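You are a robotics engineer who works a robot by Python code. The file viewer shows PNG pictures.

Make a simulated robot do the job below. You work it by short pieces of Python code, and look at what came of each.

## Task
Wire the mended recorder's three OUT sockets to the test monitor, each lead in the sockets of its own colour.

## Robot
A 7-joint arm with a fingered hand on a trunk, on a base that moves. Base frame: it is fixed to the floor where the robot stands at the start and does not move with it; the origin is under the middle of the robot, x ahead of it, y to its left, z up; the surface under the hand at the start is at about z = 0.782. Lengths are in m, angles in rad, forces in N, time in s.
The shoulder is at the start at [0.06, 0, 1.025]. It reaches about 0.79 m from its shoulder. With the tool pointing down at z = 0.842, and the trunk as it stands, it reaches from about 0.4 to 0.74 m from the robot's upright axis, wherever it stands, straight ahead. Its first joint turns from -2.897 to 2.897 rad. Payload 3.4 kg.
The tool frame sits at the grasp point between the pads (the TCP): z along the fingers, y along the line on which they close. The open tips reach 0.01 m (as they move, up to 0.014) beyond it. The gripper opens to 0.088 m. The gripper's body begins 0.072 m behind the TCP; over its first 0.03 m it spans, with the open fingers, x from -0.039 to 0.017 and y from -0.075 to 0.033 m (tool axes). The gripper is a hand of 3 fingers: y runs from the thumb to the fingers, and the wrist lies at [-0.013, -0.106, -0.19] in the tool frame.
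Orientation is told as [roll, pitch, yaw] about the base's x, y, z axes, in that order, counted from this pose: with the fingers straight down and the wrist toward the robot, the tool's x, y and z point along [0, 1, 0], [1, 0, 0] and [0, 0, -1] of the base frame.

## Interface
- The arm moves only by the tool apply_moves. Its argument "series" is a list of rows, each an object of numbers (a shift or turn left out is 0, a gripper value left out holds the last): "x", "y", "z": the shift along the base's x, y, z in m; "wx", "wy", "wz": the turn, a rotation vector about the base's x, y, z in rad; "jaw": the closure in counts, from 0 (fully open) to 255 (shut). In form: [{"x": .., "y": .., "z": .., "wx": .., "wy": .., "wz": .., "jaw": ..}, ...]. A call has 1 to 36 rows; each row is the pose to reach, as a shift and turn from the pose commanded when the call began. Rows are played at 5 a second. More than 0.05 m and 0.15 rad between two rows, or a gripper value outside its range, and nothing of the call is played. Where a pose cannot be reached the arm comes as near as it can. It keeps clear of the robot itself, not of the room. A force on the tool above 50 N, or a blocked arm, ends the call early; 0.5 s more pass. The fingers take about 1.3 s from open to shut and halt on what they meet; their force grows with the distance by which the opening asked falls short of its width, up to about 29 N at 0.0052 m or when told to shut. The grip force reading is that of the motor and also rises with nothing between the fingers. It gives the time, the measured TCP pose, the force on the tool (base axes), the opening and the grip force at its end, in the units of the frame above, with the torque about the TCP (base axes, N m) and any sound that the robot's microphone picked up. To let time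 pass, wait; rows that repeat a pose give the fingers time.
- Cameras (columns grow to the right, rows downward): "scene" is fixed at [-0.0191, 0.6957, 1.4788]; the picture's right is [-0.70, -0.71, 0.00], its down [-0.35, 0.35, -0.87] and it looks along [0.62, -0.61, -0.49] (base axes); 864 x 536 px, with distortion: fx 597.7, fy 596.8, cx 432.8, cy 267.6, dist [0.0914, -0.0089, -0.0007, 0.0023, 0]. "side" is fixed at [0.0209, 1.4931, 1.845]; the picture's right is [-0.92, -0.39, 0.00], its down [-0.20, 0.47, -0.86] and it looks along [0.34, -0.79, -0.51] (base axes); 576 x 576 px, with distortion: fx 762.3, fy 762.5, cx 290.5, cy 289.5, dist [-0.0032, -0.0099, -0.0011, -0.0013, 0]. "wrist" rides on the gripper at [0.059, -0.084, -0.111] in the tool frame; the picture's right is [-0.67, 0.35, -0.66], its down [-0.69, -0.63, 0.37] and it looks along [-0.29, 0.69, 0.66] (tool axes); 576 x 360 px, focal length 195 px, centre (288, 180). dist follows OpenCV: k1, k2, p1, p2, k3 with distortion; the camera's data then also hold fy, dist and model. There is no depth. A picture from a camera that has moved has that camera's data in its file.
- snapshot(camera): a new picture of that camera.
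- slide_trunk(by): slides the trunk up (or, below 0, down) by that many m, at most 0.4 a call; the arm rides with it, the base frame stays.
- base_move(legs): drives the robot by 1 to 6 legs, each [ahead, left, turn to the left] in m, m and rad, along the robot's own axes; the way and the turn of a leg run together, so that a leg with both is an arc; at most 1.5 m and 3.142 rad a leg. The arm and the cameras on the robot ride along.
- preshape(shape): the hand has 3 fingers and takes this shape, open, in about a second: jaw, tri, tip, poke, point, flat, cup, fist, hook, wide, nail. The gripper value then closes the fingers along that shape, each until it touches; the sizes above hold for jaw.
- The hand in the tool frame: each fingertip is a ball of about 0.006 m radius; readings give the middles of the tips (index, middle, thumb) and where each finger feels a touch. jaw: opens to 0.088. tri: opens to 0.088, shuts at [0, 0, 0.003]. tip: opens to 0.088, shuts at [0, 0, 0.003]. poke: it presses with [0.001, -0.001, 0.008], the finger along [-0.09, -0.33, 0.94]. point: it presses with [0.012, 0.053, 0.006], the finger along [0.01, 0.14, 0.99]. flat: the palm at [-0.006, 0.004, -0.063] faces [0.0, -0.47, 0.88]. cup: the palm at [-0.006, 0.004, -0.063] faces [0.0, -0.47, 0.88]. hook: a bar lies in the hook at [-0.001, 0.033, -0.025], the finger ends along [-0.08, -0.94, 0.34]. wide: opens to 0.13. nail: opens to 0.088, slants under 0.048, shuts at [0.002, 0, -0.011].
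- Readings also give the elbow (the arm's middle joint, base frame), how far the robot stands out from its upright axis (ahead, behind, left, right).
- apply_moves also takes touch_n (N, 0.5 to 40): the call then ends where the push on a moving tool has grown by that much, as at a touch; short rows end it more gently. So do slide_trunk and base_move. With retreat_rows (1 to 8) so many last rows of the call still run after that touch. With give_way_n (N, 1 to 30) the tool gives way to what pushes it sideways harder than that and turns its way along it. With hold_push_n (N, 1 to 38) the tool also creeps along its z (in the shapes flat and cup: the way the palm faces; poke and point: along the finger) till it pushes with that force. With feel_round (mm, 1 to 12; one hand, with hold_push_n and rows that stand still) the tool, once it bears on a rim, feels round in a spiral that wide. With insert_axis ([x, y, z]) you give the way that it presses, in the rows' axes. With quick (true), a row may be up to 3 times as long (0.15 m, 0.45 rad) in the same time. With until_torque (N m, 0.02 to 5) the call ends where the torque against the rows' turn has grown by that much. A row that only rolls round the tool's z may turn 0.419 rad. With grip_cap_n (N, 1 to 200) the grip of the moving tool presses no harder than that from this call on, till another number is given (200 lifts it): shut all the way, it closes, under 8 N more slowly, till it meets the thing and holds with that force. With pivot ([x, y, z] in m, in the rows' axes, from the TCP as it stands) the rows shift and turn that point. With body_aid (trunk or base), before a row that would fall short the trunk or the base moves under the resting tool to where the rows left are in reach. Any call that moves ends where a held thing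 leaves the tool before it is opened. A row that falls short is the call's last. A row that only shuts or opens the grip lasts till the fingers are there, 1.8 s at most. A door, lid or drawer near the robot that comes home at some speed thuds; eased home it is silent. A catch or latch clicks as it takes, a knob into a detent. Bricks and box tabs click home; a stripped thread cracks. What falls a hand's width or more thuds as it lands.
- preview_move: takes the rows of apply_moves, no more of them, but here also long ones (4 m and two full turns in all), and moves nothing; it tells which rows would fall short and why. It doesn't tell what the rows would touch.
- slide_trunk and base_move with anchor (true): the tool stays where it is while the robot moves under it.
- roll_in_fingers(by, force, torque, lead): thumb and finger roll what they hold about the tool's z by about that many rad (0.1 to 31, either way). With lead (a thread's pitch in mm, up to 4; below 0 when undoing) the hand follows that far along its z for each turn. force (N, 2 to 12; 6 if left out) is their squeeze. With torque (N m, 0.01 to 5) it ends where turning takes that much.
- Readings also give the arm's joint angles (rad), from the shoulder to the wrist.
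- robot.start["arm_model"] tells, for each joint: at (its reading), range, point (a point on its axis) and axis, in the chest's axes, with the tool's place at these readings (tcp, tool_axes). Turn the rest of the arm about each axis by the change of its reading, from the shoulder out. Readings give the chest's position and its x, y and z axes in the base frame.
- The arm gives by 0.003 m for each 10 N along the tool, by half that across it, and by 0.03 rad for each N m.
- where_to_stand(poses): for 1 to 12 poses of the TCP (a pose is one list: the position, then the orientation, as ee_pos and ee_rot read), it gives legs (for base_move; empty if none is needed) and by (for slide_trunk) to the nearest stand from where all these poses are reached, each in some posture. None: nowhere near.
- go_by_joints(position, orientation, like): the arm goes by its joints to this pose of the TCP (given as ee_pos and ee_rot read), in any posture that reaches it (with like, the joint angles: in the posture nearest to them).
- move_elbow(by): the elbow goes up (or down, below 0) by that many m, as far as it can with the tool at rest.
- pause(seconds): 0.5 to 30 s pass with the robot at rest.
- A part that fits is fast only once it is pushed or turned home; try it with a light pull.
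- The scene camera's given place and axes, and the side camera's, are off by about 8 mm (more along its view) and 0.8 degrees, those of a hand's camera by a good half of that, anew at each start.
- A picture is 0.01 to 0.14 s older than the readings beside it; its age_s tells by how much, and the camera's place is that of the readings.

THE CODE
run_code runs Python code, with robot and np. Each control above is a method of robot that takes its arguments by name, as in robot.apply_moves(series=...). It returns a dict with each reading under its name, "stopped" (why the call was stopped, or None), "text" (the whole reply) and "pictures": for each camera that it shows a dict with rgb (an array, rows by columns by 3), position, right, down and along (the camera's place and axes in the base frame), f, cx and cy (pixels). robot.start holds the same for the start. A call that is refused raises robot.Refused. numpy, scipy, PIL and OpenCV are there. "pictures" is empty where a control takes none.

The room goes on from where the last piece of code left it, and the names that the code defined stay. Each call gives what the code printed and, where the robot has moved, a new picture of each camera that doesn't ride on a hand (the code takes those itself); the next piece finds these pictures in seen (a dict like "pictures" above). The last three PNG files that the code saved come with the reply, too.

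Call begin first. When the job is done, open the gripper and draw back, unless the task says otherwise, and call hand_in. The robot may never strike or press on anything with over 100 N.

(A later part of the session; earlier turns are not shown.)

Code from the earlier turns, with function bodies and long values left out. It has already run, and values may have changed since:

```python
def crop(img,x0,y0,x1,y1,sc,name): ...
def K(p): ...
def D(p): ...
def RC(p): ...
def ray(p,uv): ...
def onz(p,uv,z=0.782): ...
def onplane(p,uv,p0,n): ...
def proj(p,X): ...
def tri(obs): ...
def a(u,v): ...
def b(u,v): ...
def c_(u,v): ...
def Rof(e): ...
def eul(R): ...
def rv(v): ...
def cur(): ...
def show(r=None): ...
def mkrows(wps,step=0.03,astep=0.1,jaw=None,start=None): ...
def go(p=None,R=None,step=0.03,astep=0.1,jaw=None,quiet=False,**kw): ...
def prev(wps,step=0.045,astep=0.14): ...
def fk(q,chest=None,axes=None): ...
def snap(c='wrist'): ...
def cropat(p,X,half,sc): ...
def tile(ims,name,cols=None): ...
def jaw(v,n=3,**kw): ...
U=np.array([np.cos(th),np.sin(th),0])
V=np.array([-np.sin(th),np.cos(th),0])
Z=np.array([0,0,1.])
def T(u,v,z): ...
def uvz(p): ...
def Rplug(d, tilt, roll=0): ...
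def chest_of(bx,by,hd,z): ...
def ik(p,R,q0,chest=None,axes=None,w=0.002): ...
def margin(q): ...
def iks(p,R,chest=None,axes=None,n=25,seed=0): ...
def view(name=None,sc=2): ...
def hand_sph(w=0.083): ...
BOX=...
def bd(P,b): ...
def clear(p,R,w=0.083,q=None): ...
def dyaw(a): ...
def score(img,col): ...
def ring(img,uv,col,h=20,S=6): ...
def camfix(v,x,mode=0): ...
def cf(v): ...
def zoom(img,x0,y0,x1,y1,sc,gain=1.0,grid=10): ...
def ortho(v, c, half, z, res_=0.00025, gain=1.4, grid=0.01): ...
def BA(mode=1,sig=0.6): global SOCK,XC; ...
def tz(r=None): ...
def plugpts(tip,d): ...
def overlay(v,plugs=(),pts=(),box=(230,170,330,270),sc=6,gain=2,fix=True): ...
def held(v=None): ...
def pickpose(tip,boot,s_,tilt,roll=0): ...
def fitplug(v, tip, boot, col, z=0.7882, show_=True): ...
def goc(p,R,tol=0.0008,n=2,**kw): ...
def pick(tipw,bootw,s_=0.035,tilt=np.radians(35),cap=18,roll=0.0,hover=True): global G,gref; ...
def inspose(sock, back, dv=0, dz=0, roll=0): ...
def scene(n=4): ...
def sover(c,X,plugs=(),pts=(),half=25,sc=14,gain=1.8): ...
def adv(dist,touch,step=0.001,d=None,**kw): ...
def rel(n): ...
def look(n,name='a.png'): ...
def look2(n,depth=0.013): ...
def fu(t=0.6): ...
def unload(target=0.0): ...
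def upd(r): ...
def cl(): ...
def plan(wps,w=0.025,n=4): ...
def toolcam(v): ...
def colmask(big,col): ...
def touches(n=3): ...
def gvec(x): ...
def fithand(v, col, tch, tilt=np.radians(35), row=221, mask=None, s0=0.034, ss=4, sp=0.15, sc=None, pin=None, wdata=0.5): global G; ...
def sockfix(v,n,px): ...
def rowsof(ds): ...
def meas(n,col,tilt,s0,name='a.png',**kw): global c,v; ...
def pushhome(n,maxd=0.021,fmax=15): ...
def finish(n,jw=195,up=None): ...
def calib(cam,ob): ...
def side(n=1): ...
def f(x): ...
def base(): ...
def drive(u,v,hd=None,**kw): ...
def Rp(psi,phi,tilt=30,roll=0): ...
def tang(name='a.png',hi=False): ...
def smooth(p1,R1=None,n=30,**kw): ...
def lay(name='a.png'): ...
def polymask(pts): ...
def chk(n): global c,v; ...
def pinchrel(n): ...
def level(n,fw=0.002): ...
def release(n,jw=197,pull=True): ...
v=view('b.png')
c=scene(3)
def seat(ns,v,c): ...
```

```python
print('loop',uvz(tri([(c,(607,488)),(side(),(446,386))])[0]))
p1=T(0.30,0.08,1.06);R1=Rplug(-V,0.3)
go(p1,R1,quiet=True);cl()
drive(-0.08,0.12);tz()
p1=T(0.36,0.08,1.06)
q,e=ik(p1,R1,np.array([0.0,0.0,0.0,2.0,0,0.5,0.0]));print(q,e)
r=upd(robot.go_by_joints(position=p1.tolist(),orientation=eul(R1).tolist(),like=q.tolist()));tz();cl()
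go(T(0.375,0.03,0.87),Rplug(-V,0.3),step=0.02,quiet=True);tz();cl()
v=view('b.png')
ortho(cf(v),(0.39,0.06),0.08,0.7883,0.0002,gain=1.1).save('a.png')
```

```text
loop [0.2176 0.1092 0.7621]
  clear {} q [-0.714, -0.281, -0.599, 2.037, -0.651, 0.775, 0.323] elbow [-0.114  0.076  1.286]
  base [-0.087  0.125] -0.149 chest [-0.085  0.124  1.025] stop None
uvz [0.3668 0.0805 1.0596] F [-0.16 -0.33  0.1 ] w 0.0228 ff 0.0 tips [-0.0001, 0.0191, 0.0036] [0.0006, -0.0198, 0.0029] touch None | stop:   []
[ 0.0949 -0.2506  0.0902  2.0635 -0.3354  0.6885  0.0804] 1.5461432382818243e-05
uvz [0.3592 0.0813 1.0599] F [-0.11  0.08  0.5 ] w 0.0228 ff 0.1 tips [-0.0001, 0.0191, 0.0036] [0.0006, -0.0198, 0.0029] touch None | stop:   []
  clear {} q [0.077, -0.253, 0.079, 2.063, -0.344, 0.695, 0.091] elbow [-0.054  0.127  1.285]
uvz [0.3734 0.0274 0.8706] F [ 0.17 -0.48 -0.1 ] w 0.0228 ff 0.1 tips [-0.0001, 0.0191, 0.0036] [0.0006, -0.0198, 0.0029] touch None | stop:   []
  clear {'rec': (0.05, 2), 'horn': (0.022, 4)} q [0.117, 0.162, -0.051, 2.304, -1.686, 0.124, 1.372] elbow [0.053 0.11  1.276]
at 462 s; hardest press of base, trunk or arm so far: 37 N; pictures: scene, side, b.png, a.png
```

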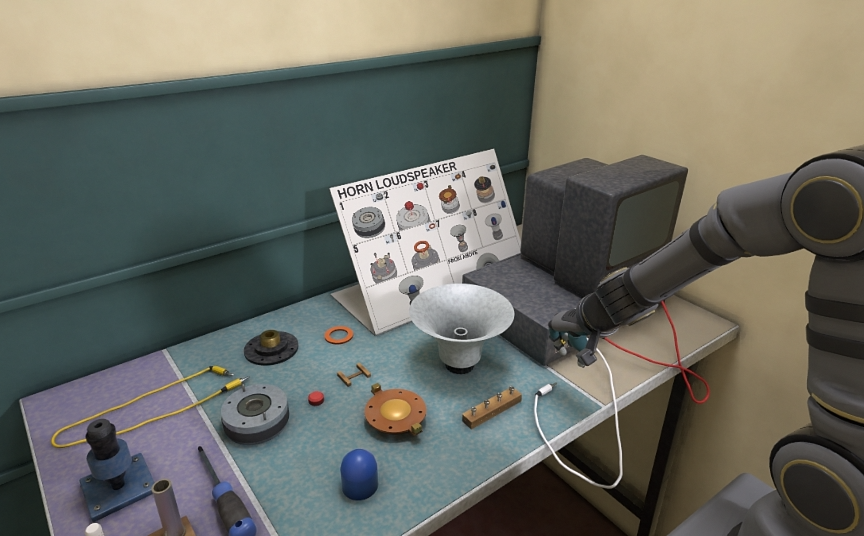

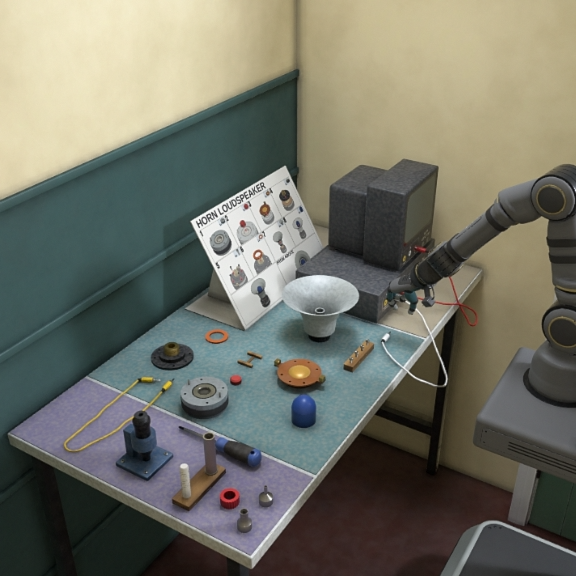

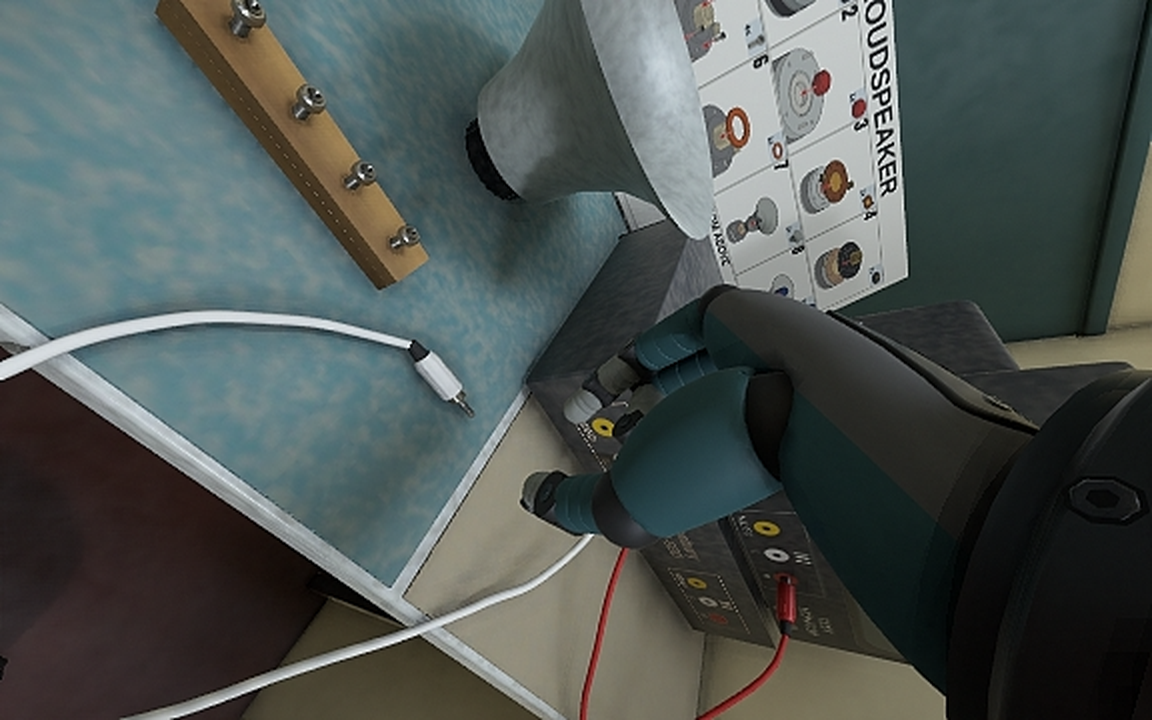

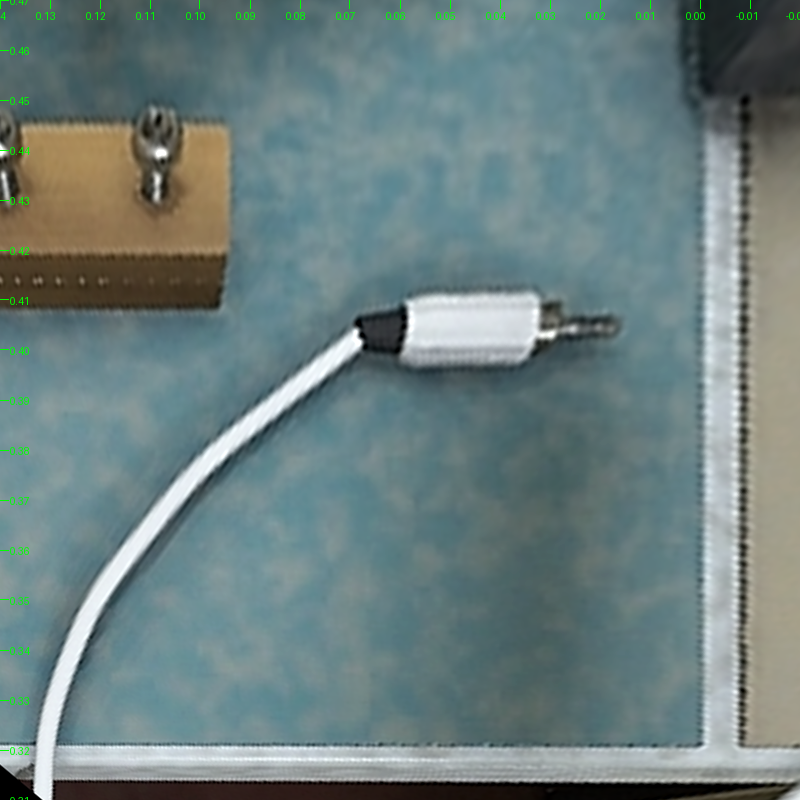

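```python
tW,bW=fitplug(v,T(0.405,0.016,0.7882),T(0.403,0.0685,0.7882),'W');print(uvz(tW),uvz(bW))
BOX['strip']=((0.407,0.094,0.78),(0.436,0.215,0.812));BOX['horn']=((0.45,0.025,0.88),(0.645,0.22,0.925))
tl=np.radians(38)
p_,R_,dw=pickpose(tW,bW,0.035,tl)
Ri_=Rplug(U,np.radians(30),-0.3);pi_=SOCK['mW']-0.055*U+0.004*Z
W=[(p_+0.035*Z,R_),(p_,R_),(T(0.385,0.04,0.86),R_),(T(0.36,-0.06,0.93),Rp(-45,10,38,-0.1)),(T(0.365,-0.16,0.925),Rp(-5,5,30,-0.3)),(pi_,Ri_),(pi_+0.038*U,Ri_)]
plan(W)
r=robot.preview_move(series=mkrows([(cur()[0],cur()[1])]+W,0.045,0.14));print(r['text'])
```

```text
[0.4055 0.016  0.7882] [0.4037 0.069  0.7882]
  plan q [-0.02  0.47  0.08  2.2  -1.98  0.64  1.64] err 0.0 margin 0.36 elbow [0.13 0.13 1.24]
  plan q [-0.02  0.59  0.08  2.17 -2.09  0.69  1.77] err 0.0 margin 0.39 elbow [0.15 0.13 1.22]
  plan q [-0.01  0.29  0.06  2.3  -1.9   0.58  1.53] err 0.0 margin 0.27 elbow [0.08 0.13 1.26]
  plan q [ 2.07  0.62  1.6   2.39 -2.25  0.11  0.38] err 0.0001 margin 0.17 elbow [-0.07 -0.02  1.24]
  plan q [ 0.89  0.47  0.06  1.64 -2.42 -1.06  0.17] err 0.0 margin 0.44 elbow [0.07 0.01 1.24]
  plan q [ 0.43  0.81 -0.61  1.27 -2.11 -1.39  0.09] err 0.0 margin 0.62 elbow [0.16 0.02 1.18]
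  plan q [ 0.4   0.95 -0.69  1.06 -2.   -1.45  0.19] err 0.0 margin 0.55 elbow [0.18 0.01 1.15]
  plan clear {'rec': (0.028, 0), 'horn': (0.003, 7), 'table': (-0.002, 0), 'strip': (0.006, 4), 'mon': (0.007, 0)}
every row is in reach
fingertips at the last pose, as now bent (base frame): [[0.412, -0.23, 0.896], [0.396, -0.237, 0.943], [0.406, -0.267, 0.909]]
at 462 s; hardest press of base, trunk or arm so far: 37 N; pictures: scene, side
```

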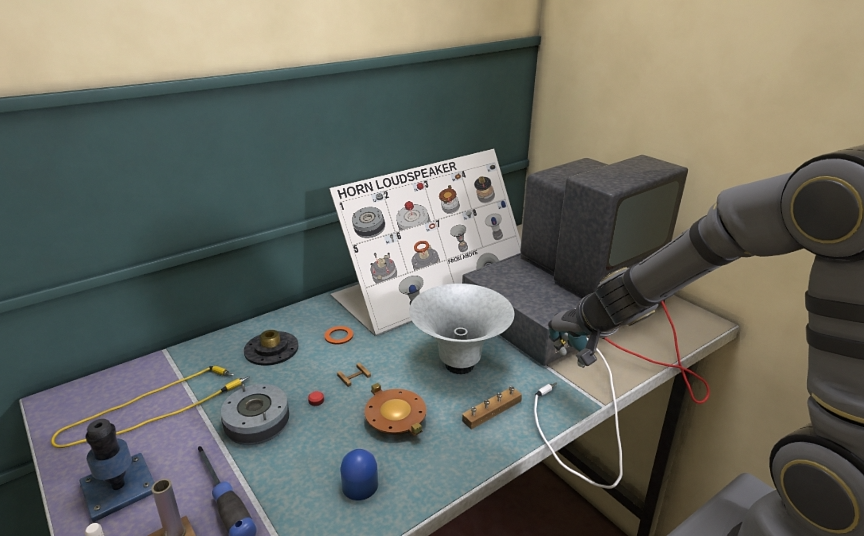

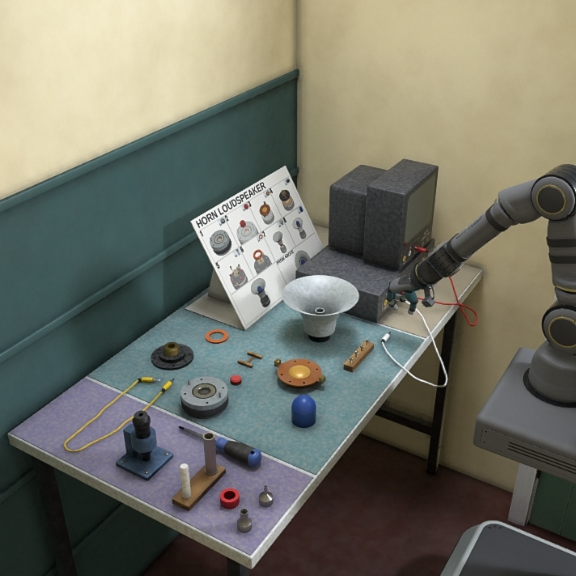

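```python
c=scene(1);d=side()
Xh,e=tri([(c,(462,311)),(d,(321,296.5))]);print(uvz(Xh),e,np.linalg.norm(onz(c,(514,312),Xh[2])-Xh),np.linalg.norm(onz(c,(410,308),Xh[2])-Xh))
go(p_+0.03*Z-0.025*U,R_,step=0.015,astep=0.06,quiet=True);tz();cl()
go(p_+0.016*Z,R_,step=0.005,quiet=True,touch_n=2.5);tz();cl()
ims=pick(tW+0.0005*dw,bW,s_=0.035,tilt=tl,cap=18,hover=False);cl()
go(cur()[0]+0.02*Z-0.012*U,None,step=0.005,quiet=True);tz()
v=view();ims.append(overlay(v,[held(v)],gain=1.3))
tile(ims,'a.png',2)
```

```text
[0.5422 0.1218 0.9056] [array([-0. ,  0.8]), array([-0.1, -0.6])] 0.09034117493312534 0.0914899009047713
uvz [0.3827 0.0515 0.8183] F [ 0.68  0.2  -0.4 ] w 0.0228 ff 0.1 tips [-0.0001, 0.0191, 0.0036] [0.0006, -0.0198, 0.0029] touch None | stop:   []
  clear {'table': (0.028, 1), 'rec': (0.056, 0), 'horn': (0.025, 7), 'strip': (0.029, 4)} q [-0.019, 0.442, 0.098, 2.293, -2.051, 0.675, 1.735] elbow [0.117 0.129 1.242]
uvz [0.4044 0.0514 0.8039] F [ 0.83 -0.18  1.1 ] w 0.0228 ff 0.1 tips [-0.0001, 0.0191, 0.0036] [0.0006, -0.0198, 0.0029] touch None | stop:   []
  clear {'table': (0.013, 0), 'rec': (0.043, 0), 'horn': (0.008, 7), 'strip': (0.016, 4)} q [-0.017, 0.536, 0.091, 2.189, -2.04, 0.661, 1.71] elbow [0.138 0.128 1.232]
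uvz [0.4023 0.0499 0.7998] F [0.2  0.03 0.1 ] w 0.0228 ff 0.0 tips [-0.0001, 0.0191, 0.0036] [0.0006, -0.0198, 0.0029] touch None | stop:   []
uvz [0.4039 0.0494 0.7924] F [ 0.55 -1.03  1.3 ] w 0.0234 ff 0.0 tips [-0.0001, 0.0191, 0.0036] [0.0006, -0.0198, 0.0029] touch [[0.0017, 0.0204, 0.0109], None, [0.0032, -0.0227, 0.0101]] | stop: stopped in row 11: the force on the tool changed by as much   []
uvz [0.4043 0.0497 0.7929] F [1.06 0.04 1.59] w 0.0039 ff 10.3 tips [0.0008, 0.0094, 0.0042] [0.0003, -0.0096, 0.002] touch [[0.0005, 0.0075, 0.0053], None, [0.0004, -0.0048, 0.0034]] | stop:   []
uvz [0.4036 0.0507 0.7919] F [ 1.47 -0.05  3.07] w 0.0018 ff 18.2 tips [0.0009, 0.0083, 0.0047] [0.0003, -0.0096, 0.002] touch [[0.001, 0.006, 0.0049], None, [0.0007, -0.0053, 0.0031]] | stop:   []
{'tip': array([-0.0255,  0.0005,  0.0246]), 'd': array([-0.7881, -0.006 ,  0.6155])}
  clear {'table': (0.002, 0), 'rec': (0.047, 6), 'horn': (0.016, 7), 'strip': (0.008, 4)} q [-0.012, 0.578, 0.094, 2.182, -2.086, 0.682, 1.759] elbow [0.146 0.13  1.226]
uvz [0.391  0.0503 0.8112] F [-0.41  0.04  1.6 ] w 0.0036 ff 8.1 tips [0.0011, 0.0092, 0.0036] [-0.0001, -0.0101, 0.0019] touch [[0.0009, 0.0058, 0.0049], None, [0.0006, -0.0058, 0.0034]] | stop:   []
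at 474 s; hardest press of base, trunk or arm so far: 37 N; pictures: scene, side, a.png
```

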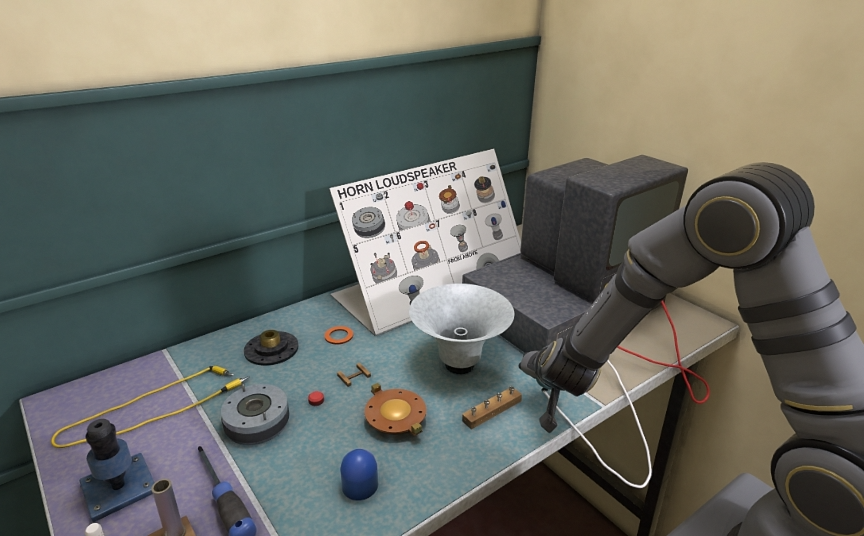

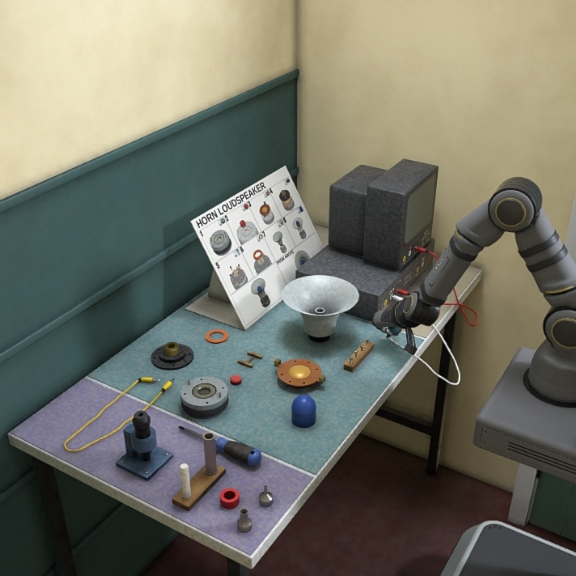

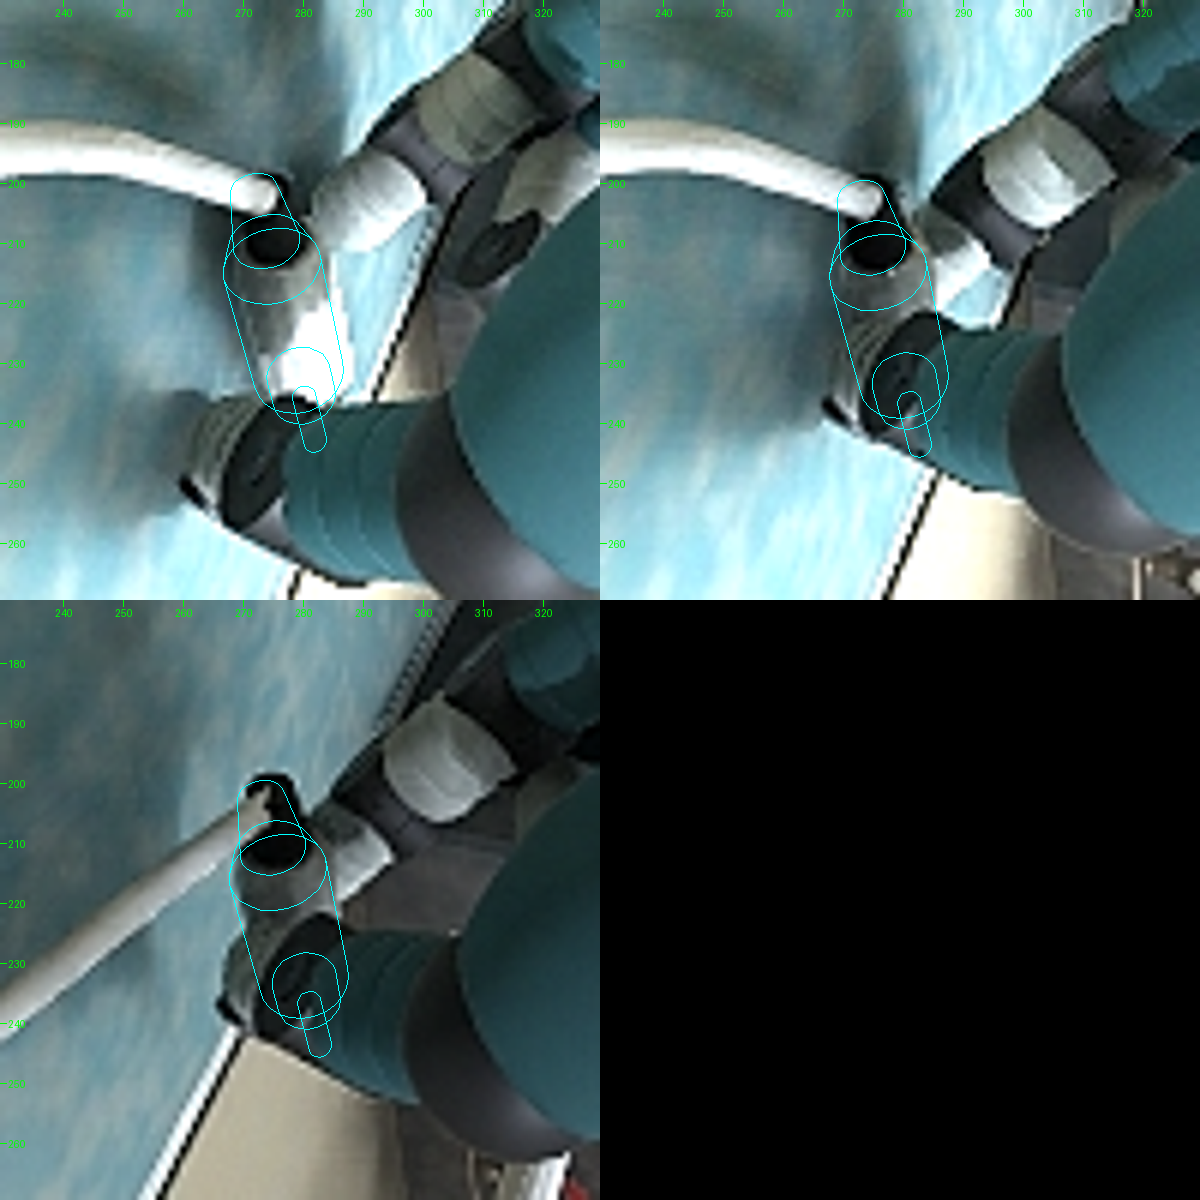

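```python
for p_,R_ in [(T(0.365,0.035,0.87),Rplug(dw,tl)),(T(0.355,-0.05,0.93),Rp(-45,5,38,-0.1)),(T(0.36,-0.15,0.93),Rp(-8,2,36,-0.25))]:
    smooth(p_,R_,n=16);tz();cl()
v=view('b.png');lay();
```

```text
uvz [0.3645 0.0351 0.87  ] F [ 0.37  0.25 -0.4 ] w 0.0037 ff 7.3 tips [0.0011, 0.0092, 0.0036] [0.0024, -0.0098, 0.0026] touch [[0.0013, 0.0053, 0.0039], None, [0.0017, -0.0061, 0.0032]] | stop:   []
  clear {'horn': (0.041, 4)} q [0.012, 0.202, 0.073, 2.381, -1.899, 0.567, 1.517] elbow [0.064 0.126 1.274]
uvz [ 0.3554 -0.0505  0.9316] F [-0.4  -0.06 -0.5 ] w 0.0036 ff 7.9 tips [0.0011, 0.0092, 0.0036] [0.0012, -0.0099, 0.0013] touch [[0.0014, 0.005, 0.0042], None, [0.0013, -0.006, 0.0025]] | stop:   []
  clear {} q [2.053, 0.757, 1.662, 2.37, -1.51, 0.248, -0.363] elbow [-0.076 -0.049  1.214]
uvz [ 0.3595 -0.1492  0.9294] F [-0.66 -0.3  -0.4 ] w 0.0036 ff 8.5 tips [0.0011, 0.0092, 0.0036] [-0.0003, -0.0108, 0.0013] touch [[0.0008, 0.0049, 0.0042], None, [0.0012, -0.0059, 0.0029]] | stop:   []
  clear {} q [1.834, 1.417, 1.702, 1.73, -0.935, 1.119, -1.906] elbow [-0.06  -0.134  1.068]
at 487 s; hardest press of base, trunk or arm so far: 37 N; pictures: scene, side, b.png, a.png
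```

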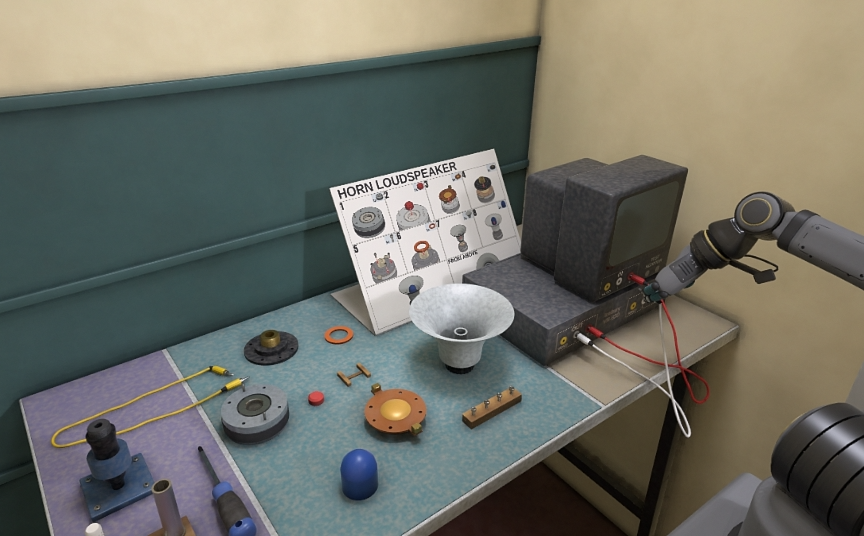

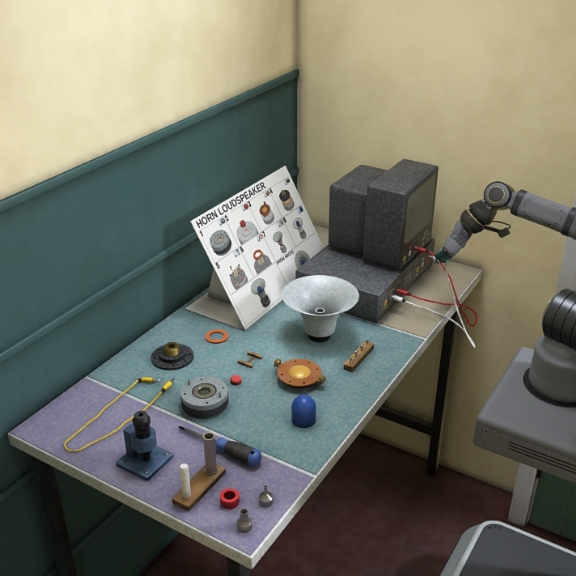

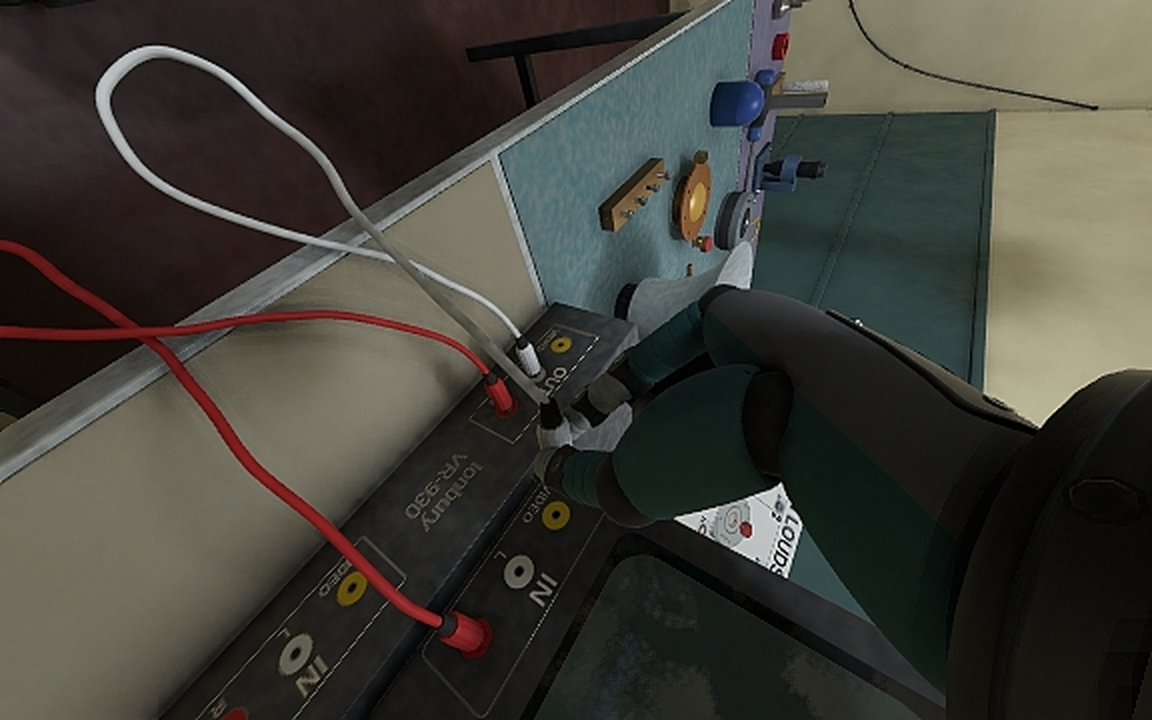

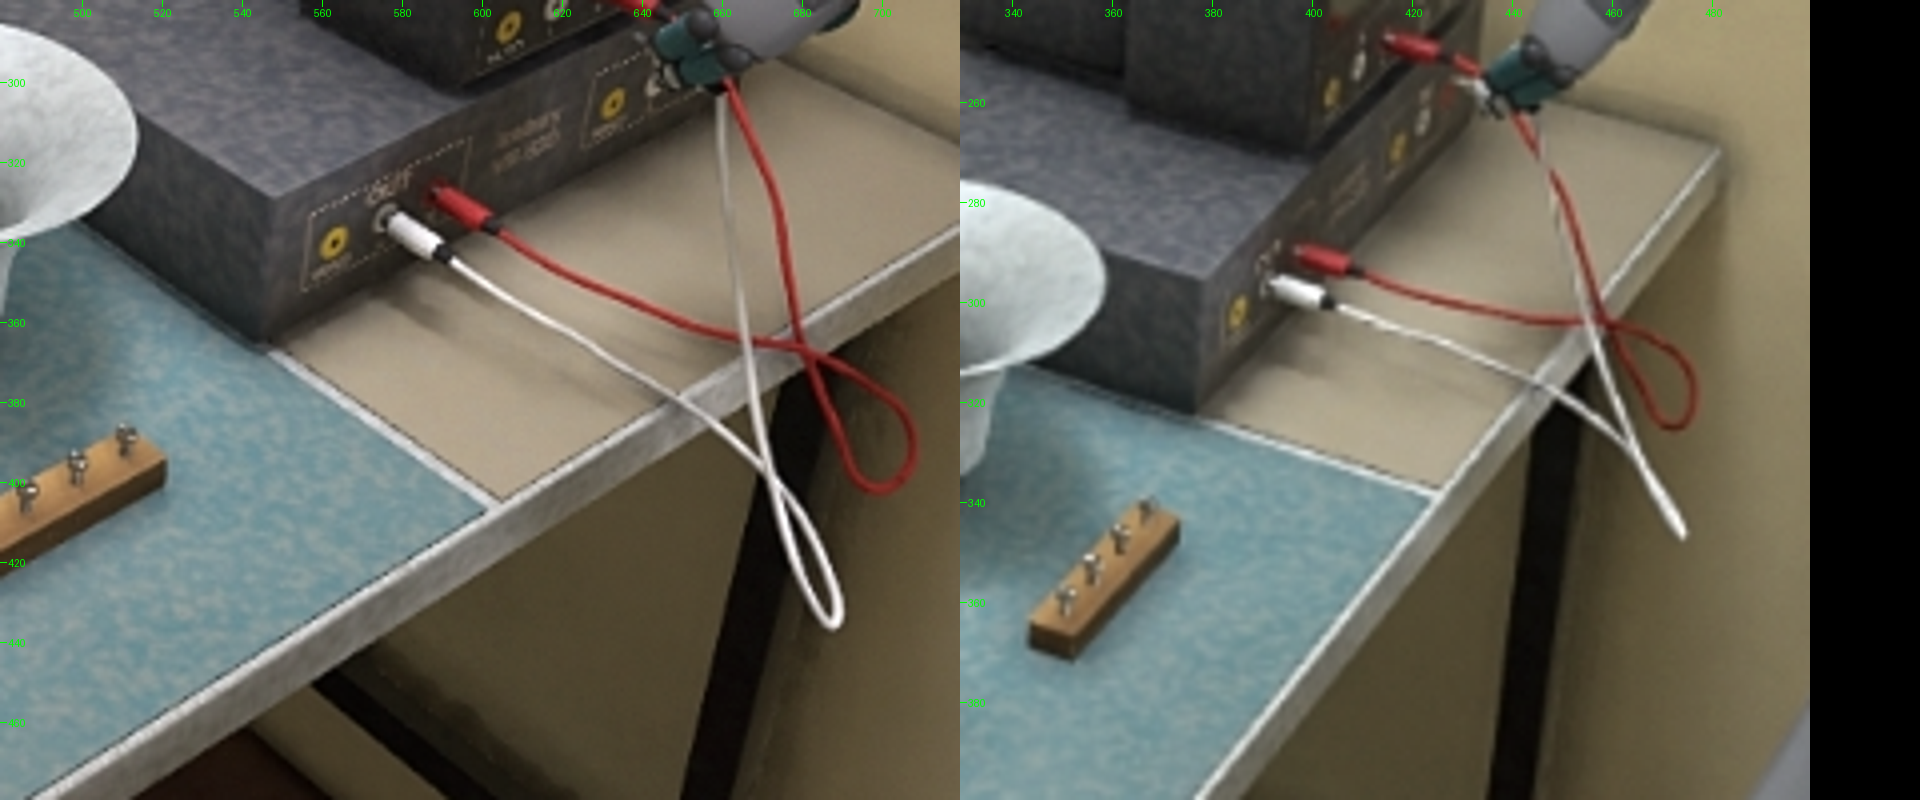

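```python
G={'tip':np.array([-0.0255,0,0.0245]),'d':np.array([-0.788,0,0.6157])}
pi_,Ri_=inspose(SOCK['mW'],0.02,roll=-0.22)
plan([(pi_,Ri_),(pi_+0.036*U,Ri_)])
smooth(pi_,Ri_,n=12);tz();cl()
tch=touches(2);v=view('b.png');c=scene(3);rel('mW')
tile([overlay(v,[held(v)],[SOCK['mW']],box=(255,185,305,275),sc=9,gain=1.8),overlay(v,[],[],box=(255,185,305,275),sc=9,gain=1.8),sover(c,held()[0],[held()],[SOCK['mW']],half=16,sc=15,gain=1.5),sover(c,held()[0],half=16,sc=15,gain=1.5)],'a.png')
```

```text
plan q [ 1.6   1.41  1.57  1.31 -0.77  1.25 -2.25] err 0.0 margin 0.65 elbow [ 0.   -0.14  1.07]
  plan q [ 1.44  1.41  1.53  1.14 -0.75  1.26 -2.27] err 0.0 margin 0.65 elbow [ 0.04 -0.13  1.07]
  plan clear {'door': (0.041, 20), 'mon': (0.009, 0), 'rec': (0.03, 0)}
uvz [ 0.3984 -0.1872  0.9058] F [-0.3   0.66 -0.4 ] w 0.0035 ff 7.9 tips [0.0011, 0.0092, 0.0036] [-0.0003, -0.0108, 0.0013] touch [[0.0009, 0.0047, 0.0043], None, [0.0003, -0.0056, 0.0024]] | stop:   []
  clear {'rec': (0.053, 0), 'mon': (0.044, 1), 'door': (0.04, 20)} q [1.588, 1.492, 1.656, 1.311, -0.888, 1.3, -2.203] elbow [ 0.005 -0.136  1.049]
   tip rel mW [-18.8   1.4  -0. ]
at 492 s; hardest press of base, trunk or arm so far: 37 N; pictures: scene, side, b.png, a.png
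```

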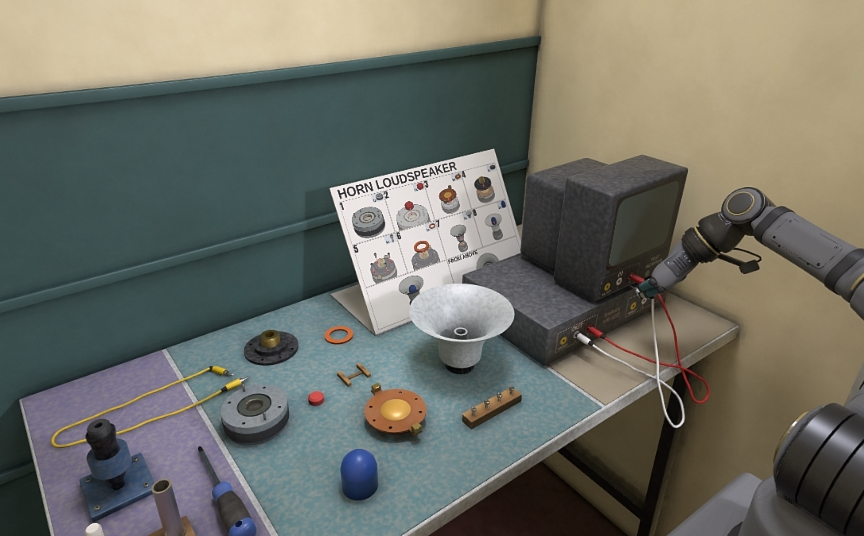

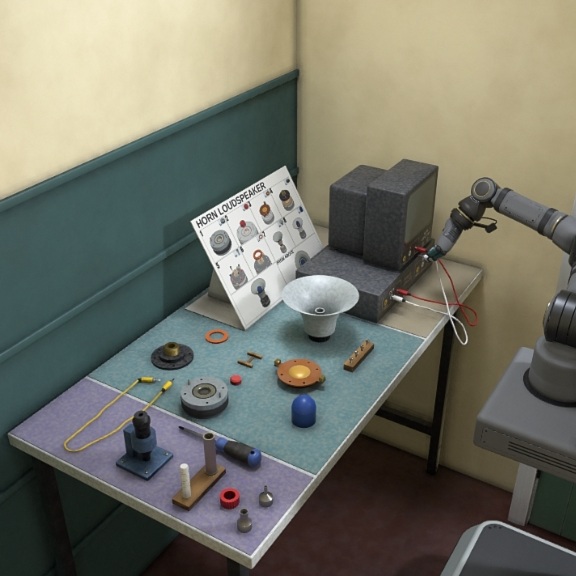

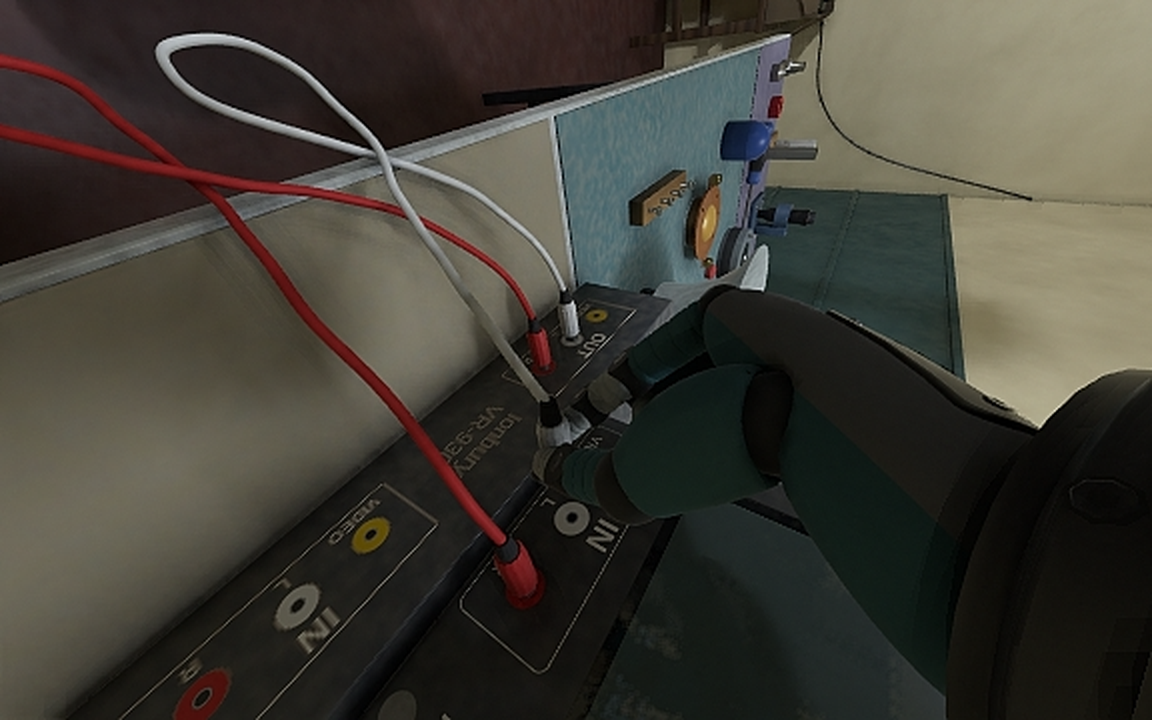

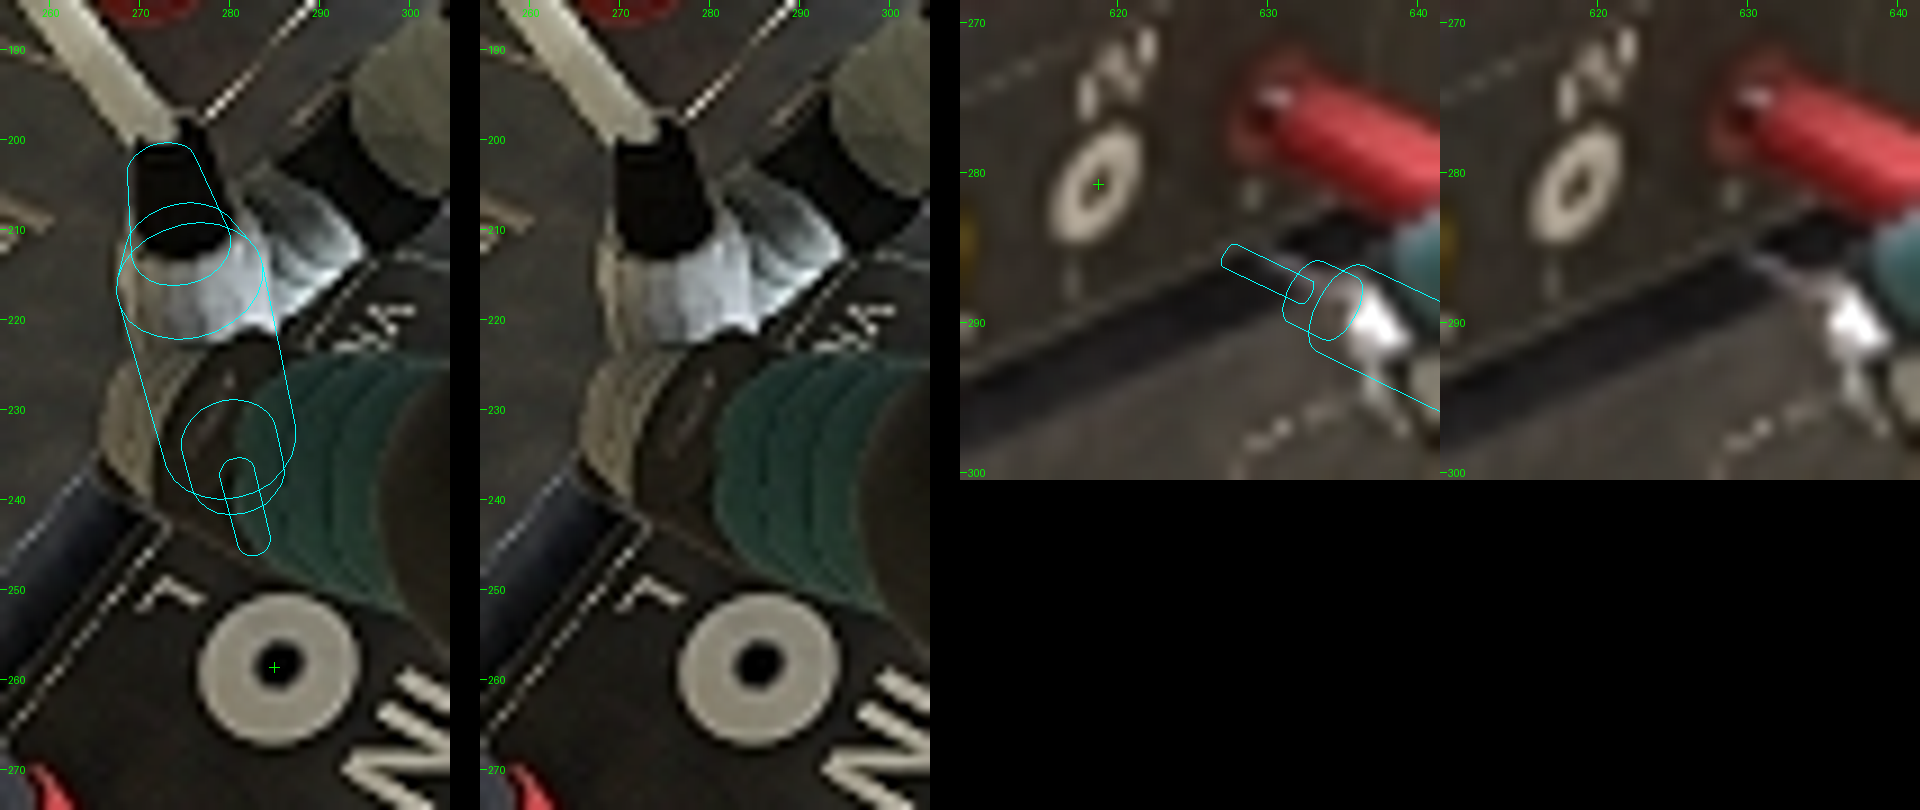

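```python
pm=polymask([(267.6,211),(269.3,208.5),(269.8,211.5),(272,213.2),(276,213.4),(279.8,211.5),(280.6,207),(283.5,210.5),(285.6,222),(270.3,223),(267.8,216)])
fithand(v,'W',tch,tilt=np.radians(36),s0=0.032,ss=2.5,mask=pm);rel('mW')
ims=[overlay(v,[held(v)],[SOCK['mW']],box=(255,185,305,270),sc=7,gain=1.8),sover(c,held()[0],[held()],[SOCK['mW']],half=16,sc=18,gain=1.8)]
fithand(v,'W',tch,tilt=np.radians(36),s0=0.032,ss=2.5,mask=pm,sc=c,pin=[(0.0005,(629.5,285.6)),(0.012,(633.8,288.0))]);rel('mW');print(uvz(held()[1]))
ims+=[overlay(v,[held(v)],[SOCK['mW']],box=(255,185,305,270),sc=7,gain=1.8),sover(c,held()[0],[held()],[SOCK['mW']],half=16,sc=18,gain=1.8)]
tile(ims,'a.png',2)
X=sockfix(v,'mW',ring(v['rgb'],(285.5,258.5),'W')[0])
```

```text
fit s,y,n mm [33.  -0.3  3.2] pitch,yaw deg [36.9 -6.3] tip [-0.0243 -0.0039  0.0222] touch [[0.001, 0.0054, 0.0045], [0.0008, -0.006, 0.0034]]
   tip rel mW [-21.1  -2.2   1.9]
  fit s,y,n mm [32.5 -0.1  3.3] pitch,yaw deg [38.5 -3.9] tip [-0.0234 -0.0023  0.0227] touch [[0.001, 0.0054, 0.0045], [0.0008, -0.006, 0.0034]]
   tip rel mW [-21.6  -0.8   0.5]
[ 0.9983 -0.0587  0.0039]
  socket seen off by [-0.   0.1  0.5]
at 492 s; hardest press of base, trunk or arm so far: 37 N; pictures: a.png
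```

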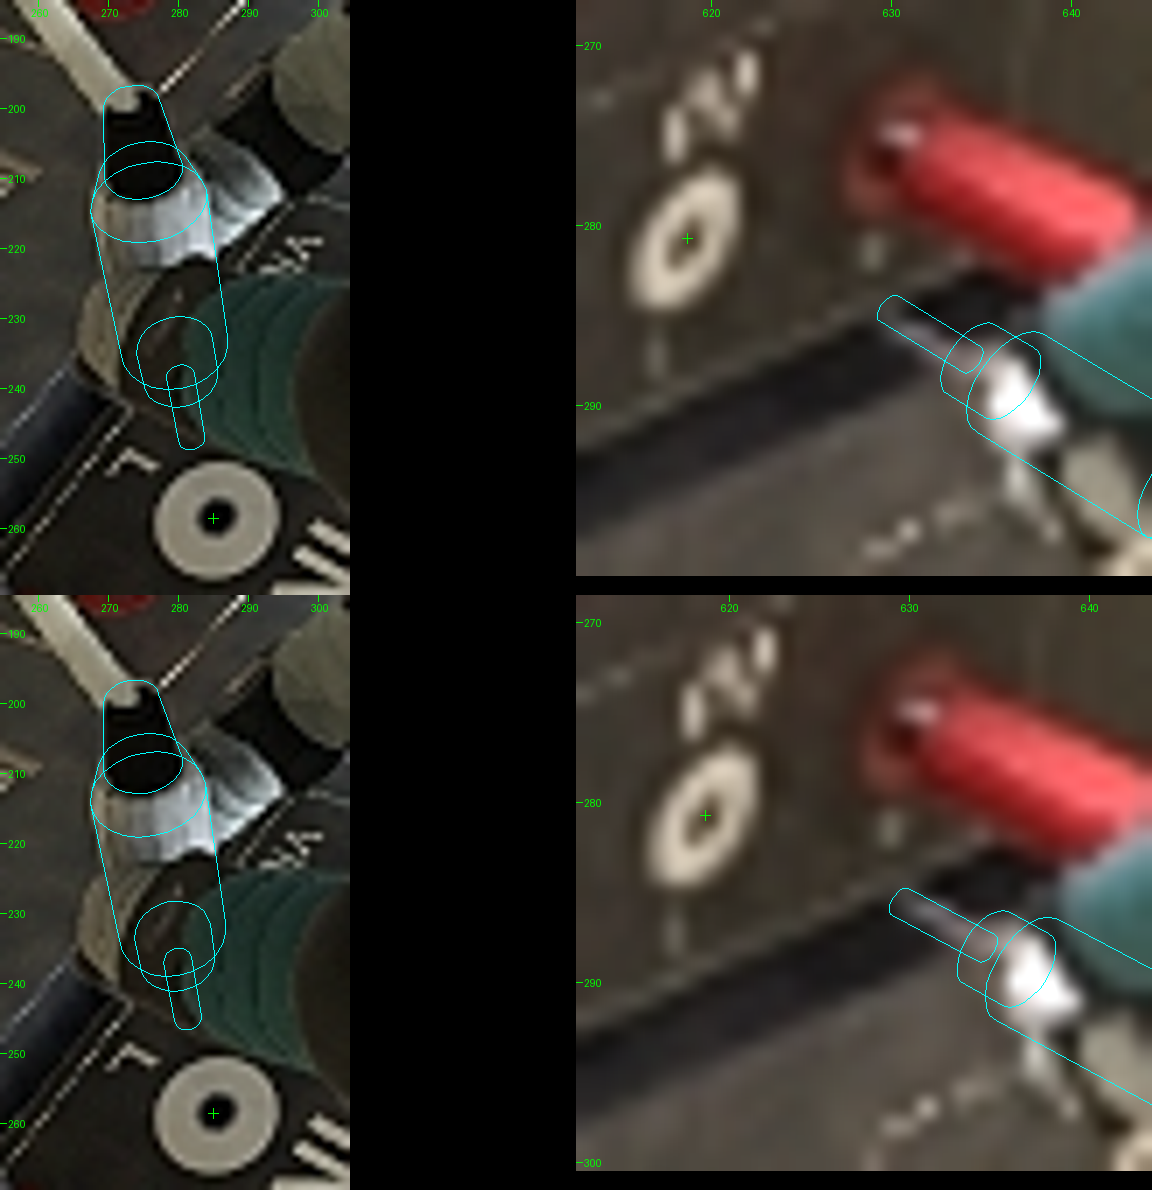

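```python
def approach(n,dv=0,dz=0):
    for back in (0.010,0.0045,0.002):
        e=uvz(SOCK[n]-back*U+dv*V+dz*Z-held()[0]);k=max(2,int(np.ceil(np.linalg.norm(e)/0.003)))
        r=upd(robot.apply_moves(series=rowsof([e*j/k for j in range(1,k+1)]),touch_n=2.0));rel(n)
        if r['stopped']: tz();return
    e=uvz(SOCK[n]+dv*V+dz*Z-held()[0])
    r=upd(robot.apply_moves(series=rowsof([(0.001*j,0.6*e[1],0.6*e[2]) for j in range(1,9)]),touch_n=2.0));tz();rel(n)
approach('mW',0,0.0003)
chk('mW')
```

```text
tip rel mW [-12.4  -0.5   0. ]
   tip rel mW [-2.5  0.2  0.4]
   tip rel mW [-2.3 -0.9  0.4]
uvz [ 0.4241 -0.1859  0.906 ] F [-1.17  1.15 -1.5 ] w 0.0022 ff 10.3 tips [0.001, 0.0095, 0.0049] [0.0007, -0.0079, 0.0018] touch [[0.0007, 0.0056, 0.0039], None, [0.0008, -0.0046, 0.0029]] | stop: stopped in row 8: the force on the tool changed by as much a  []
   tip rel mW [3.9 0.  1.2]
at 498 s; hardest press of base, trunk or arm so far: 37 N; pictures: scene, side, a.png
```

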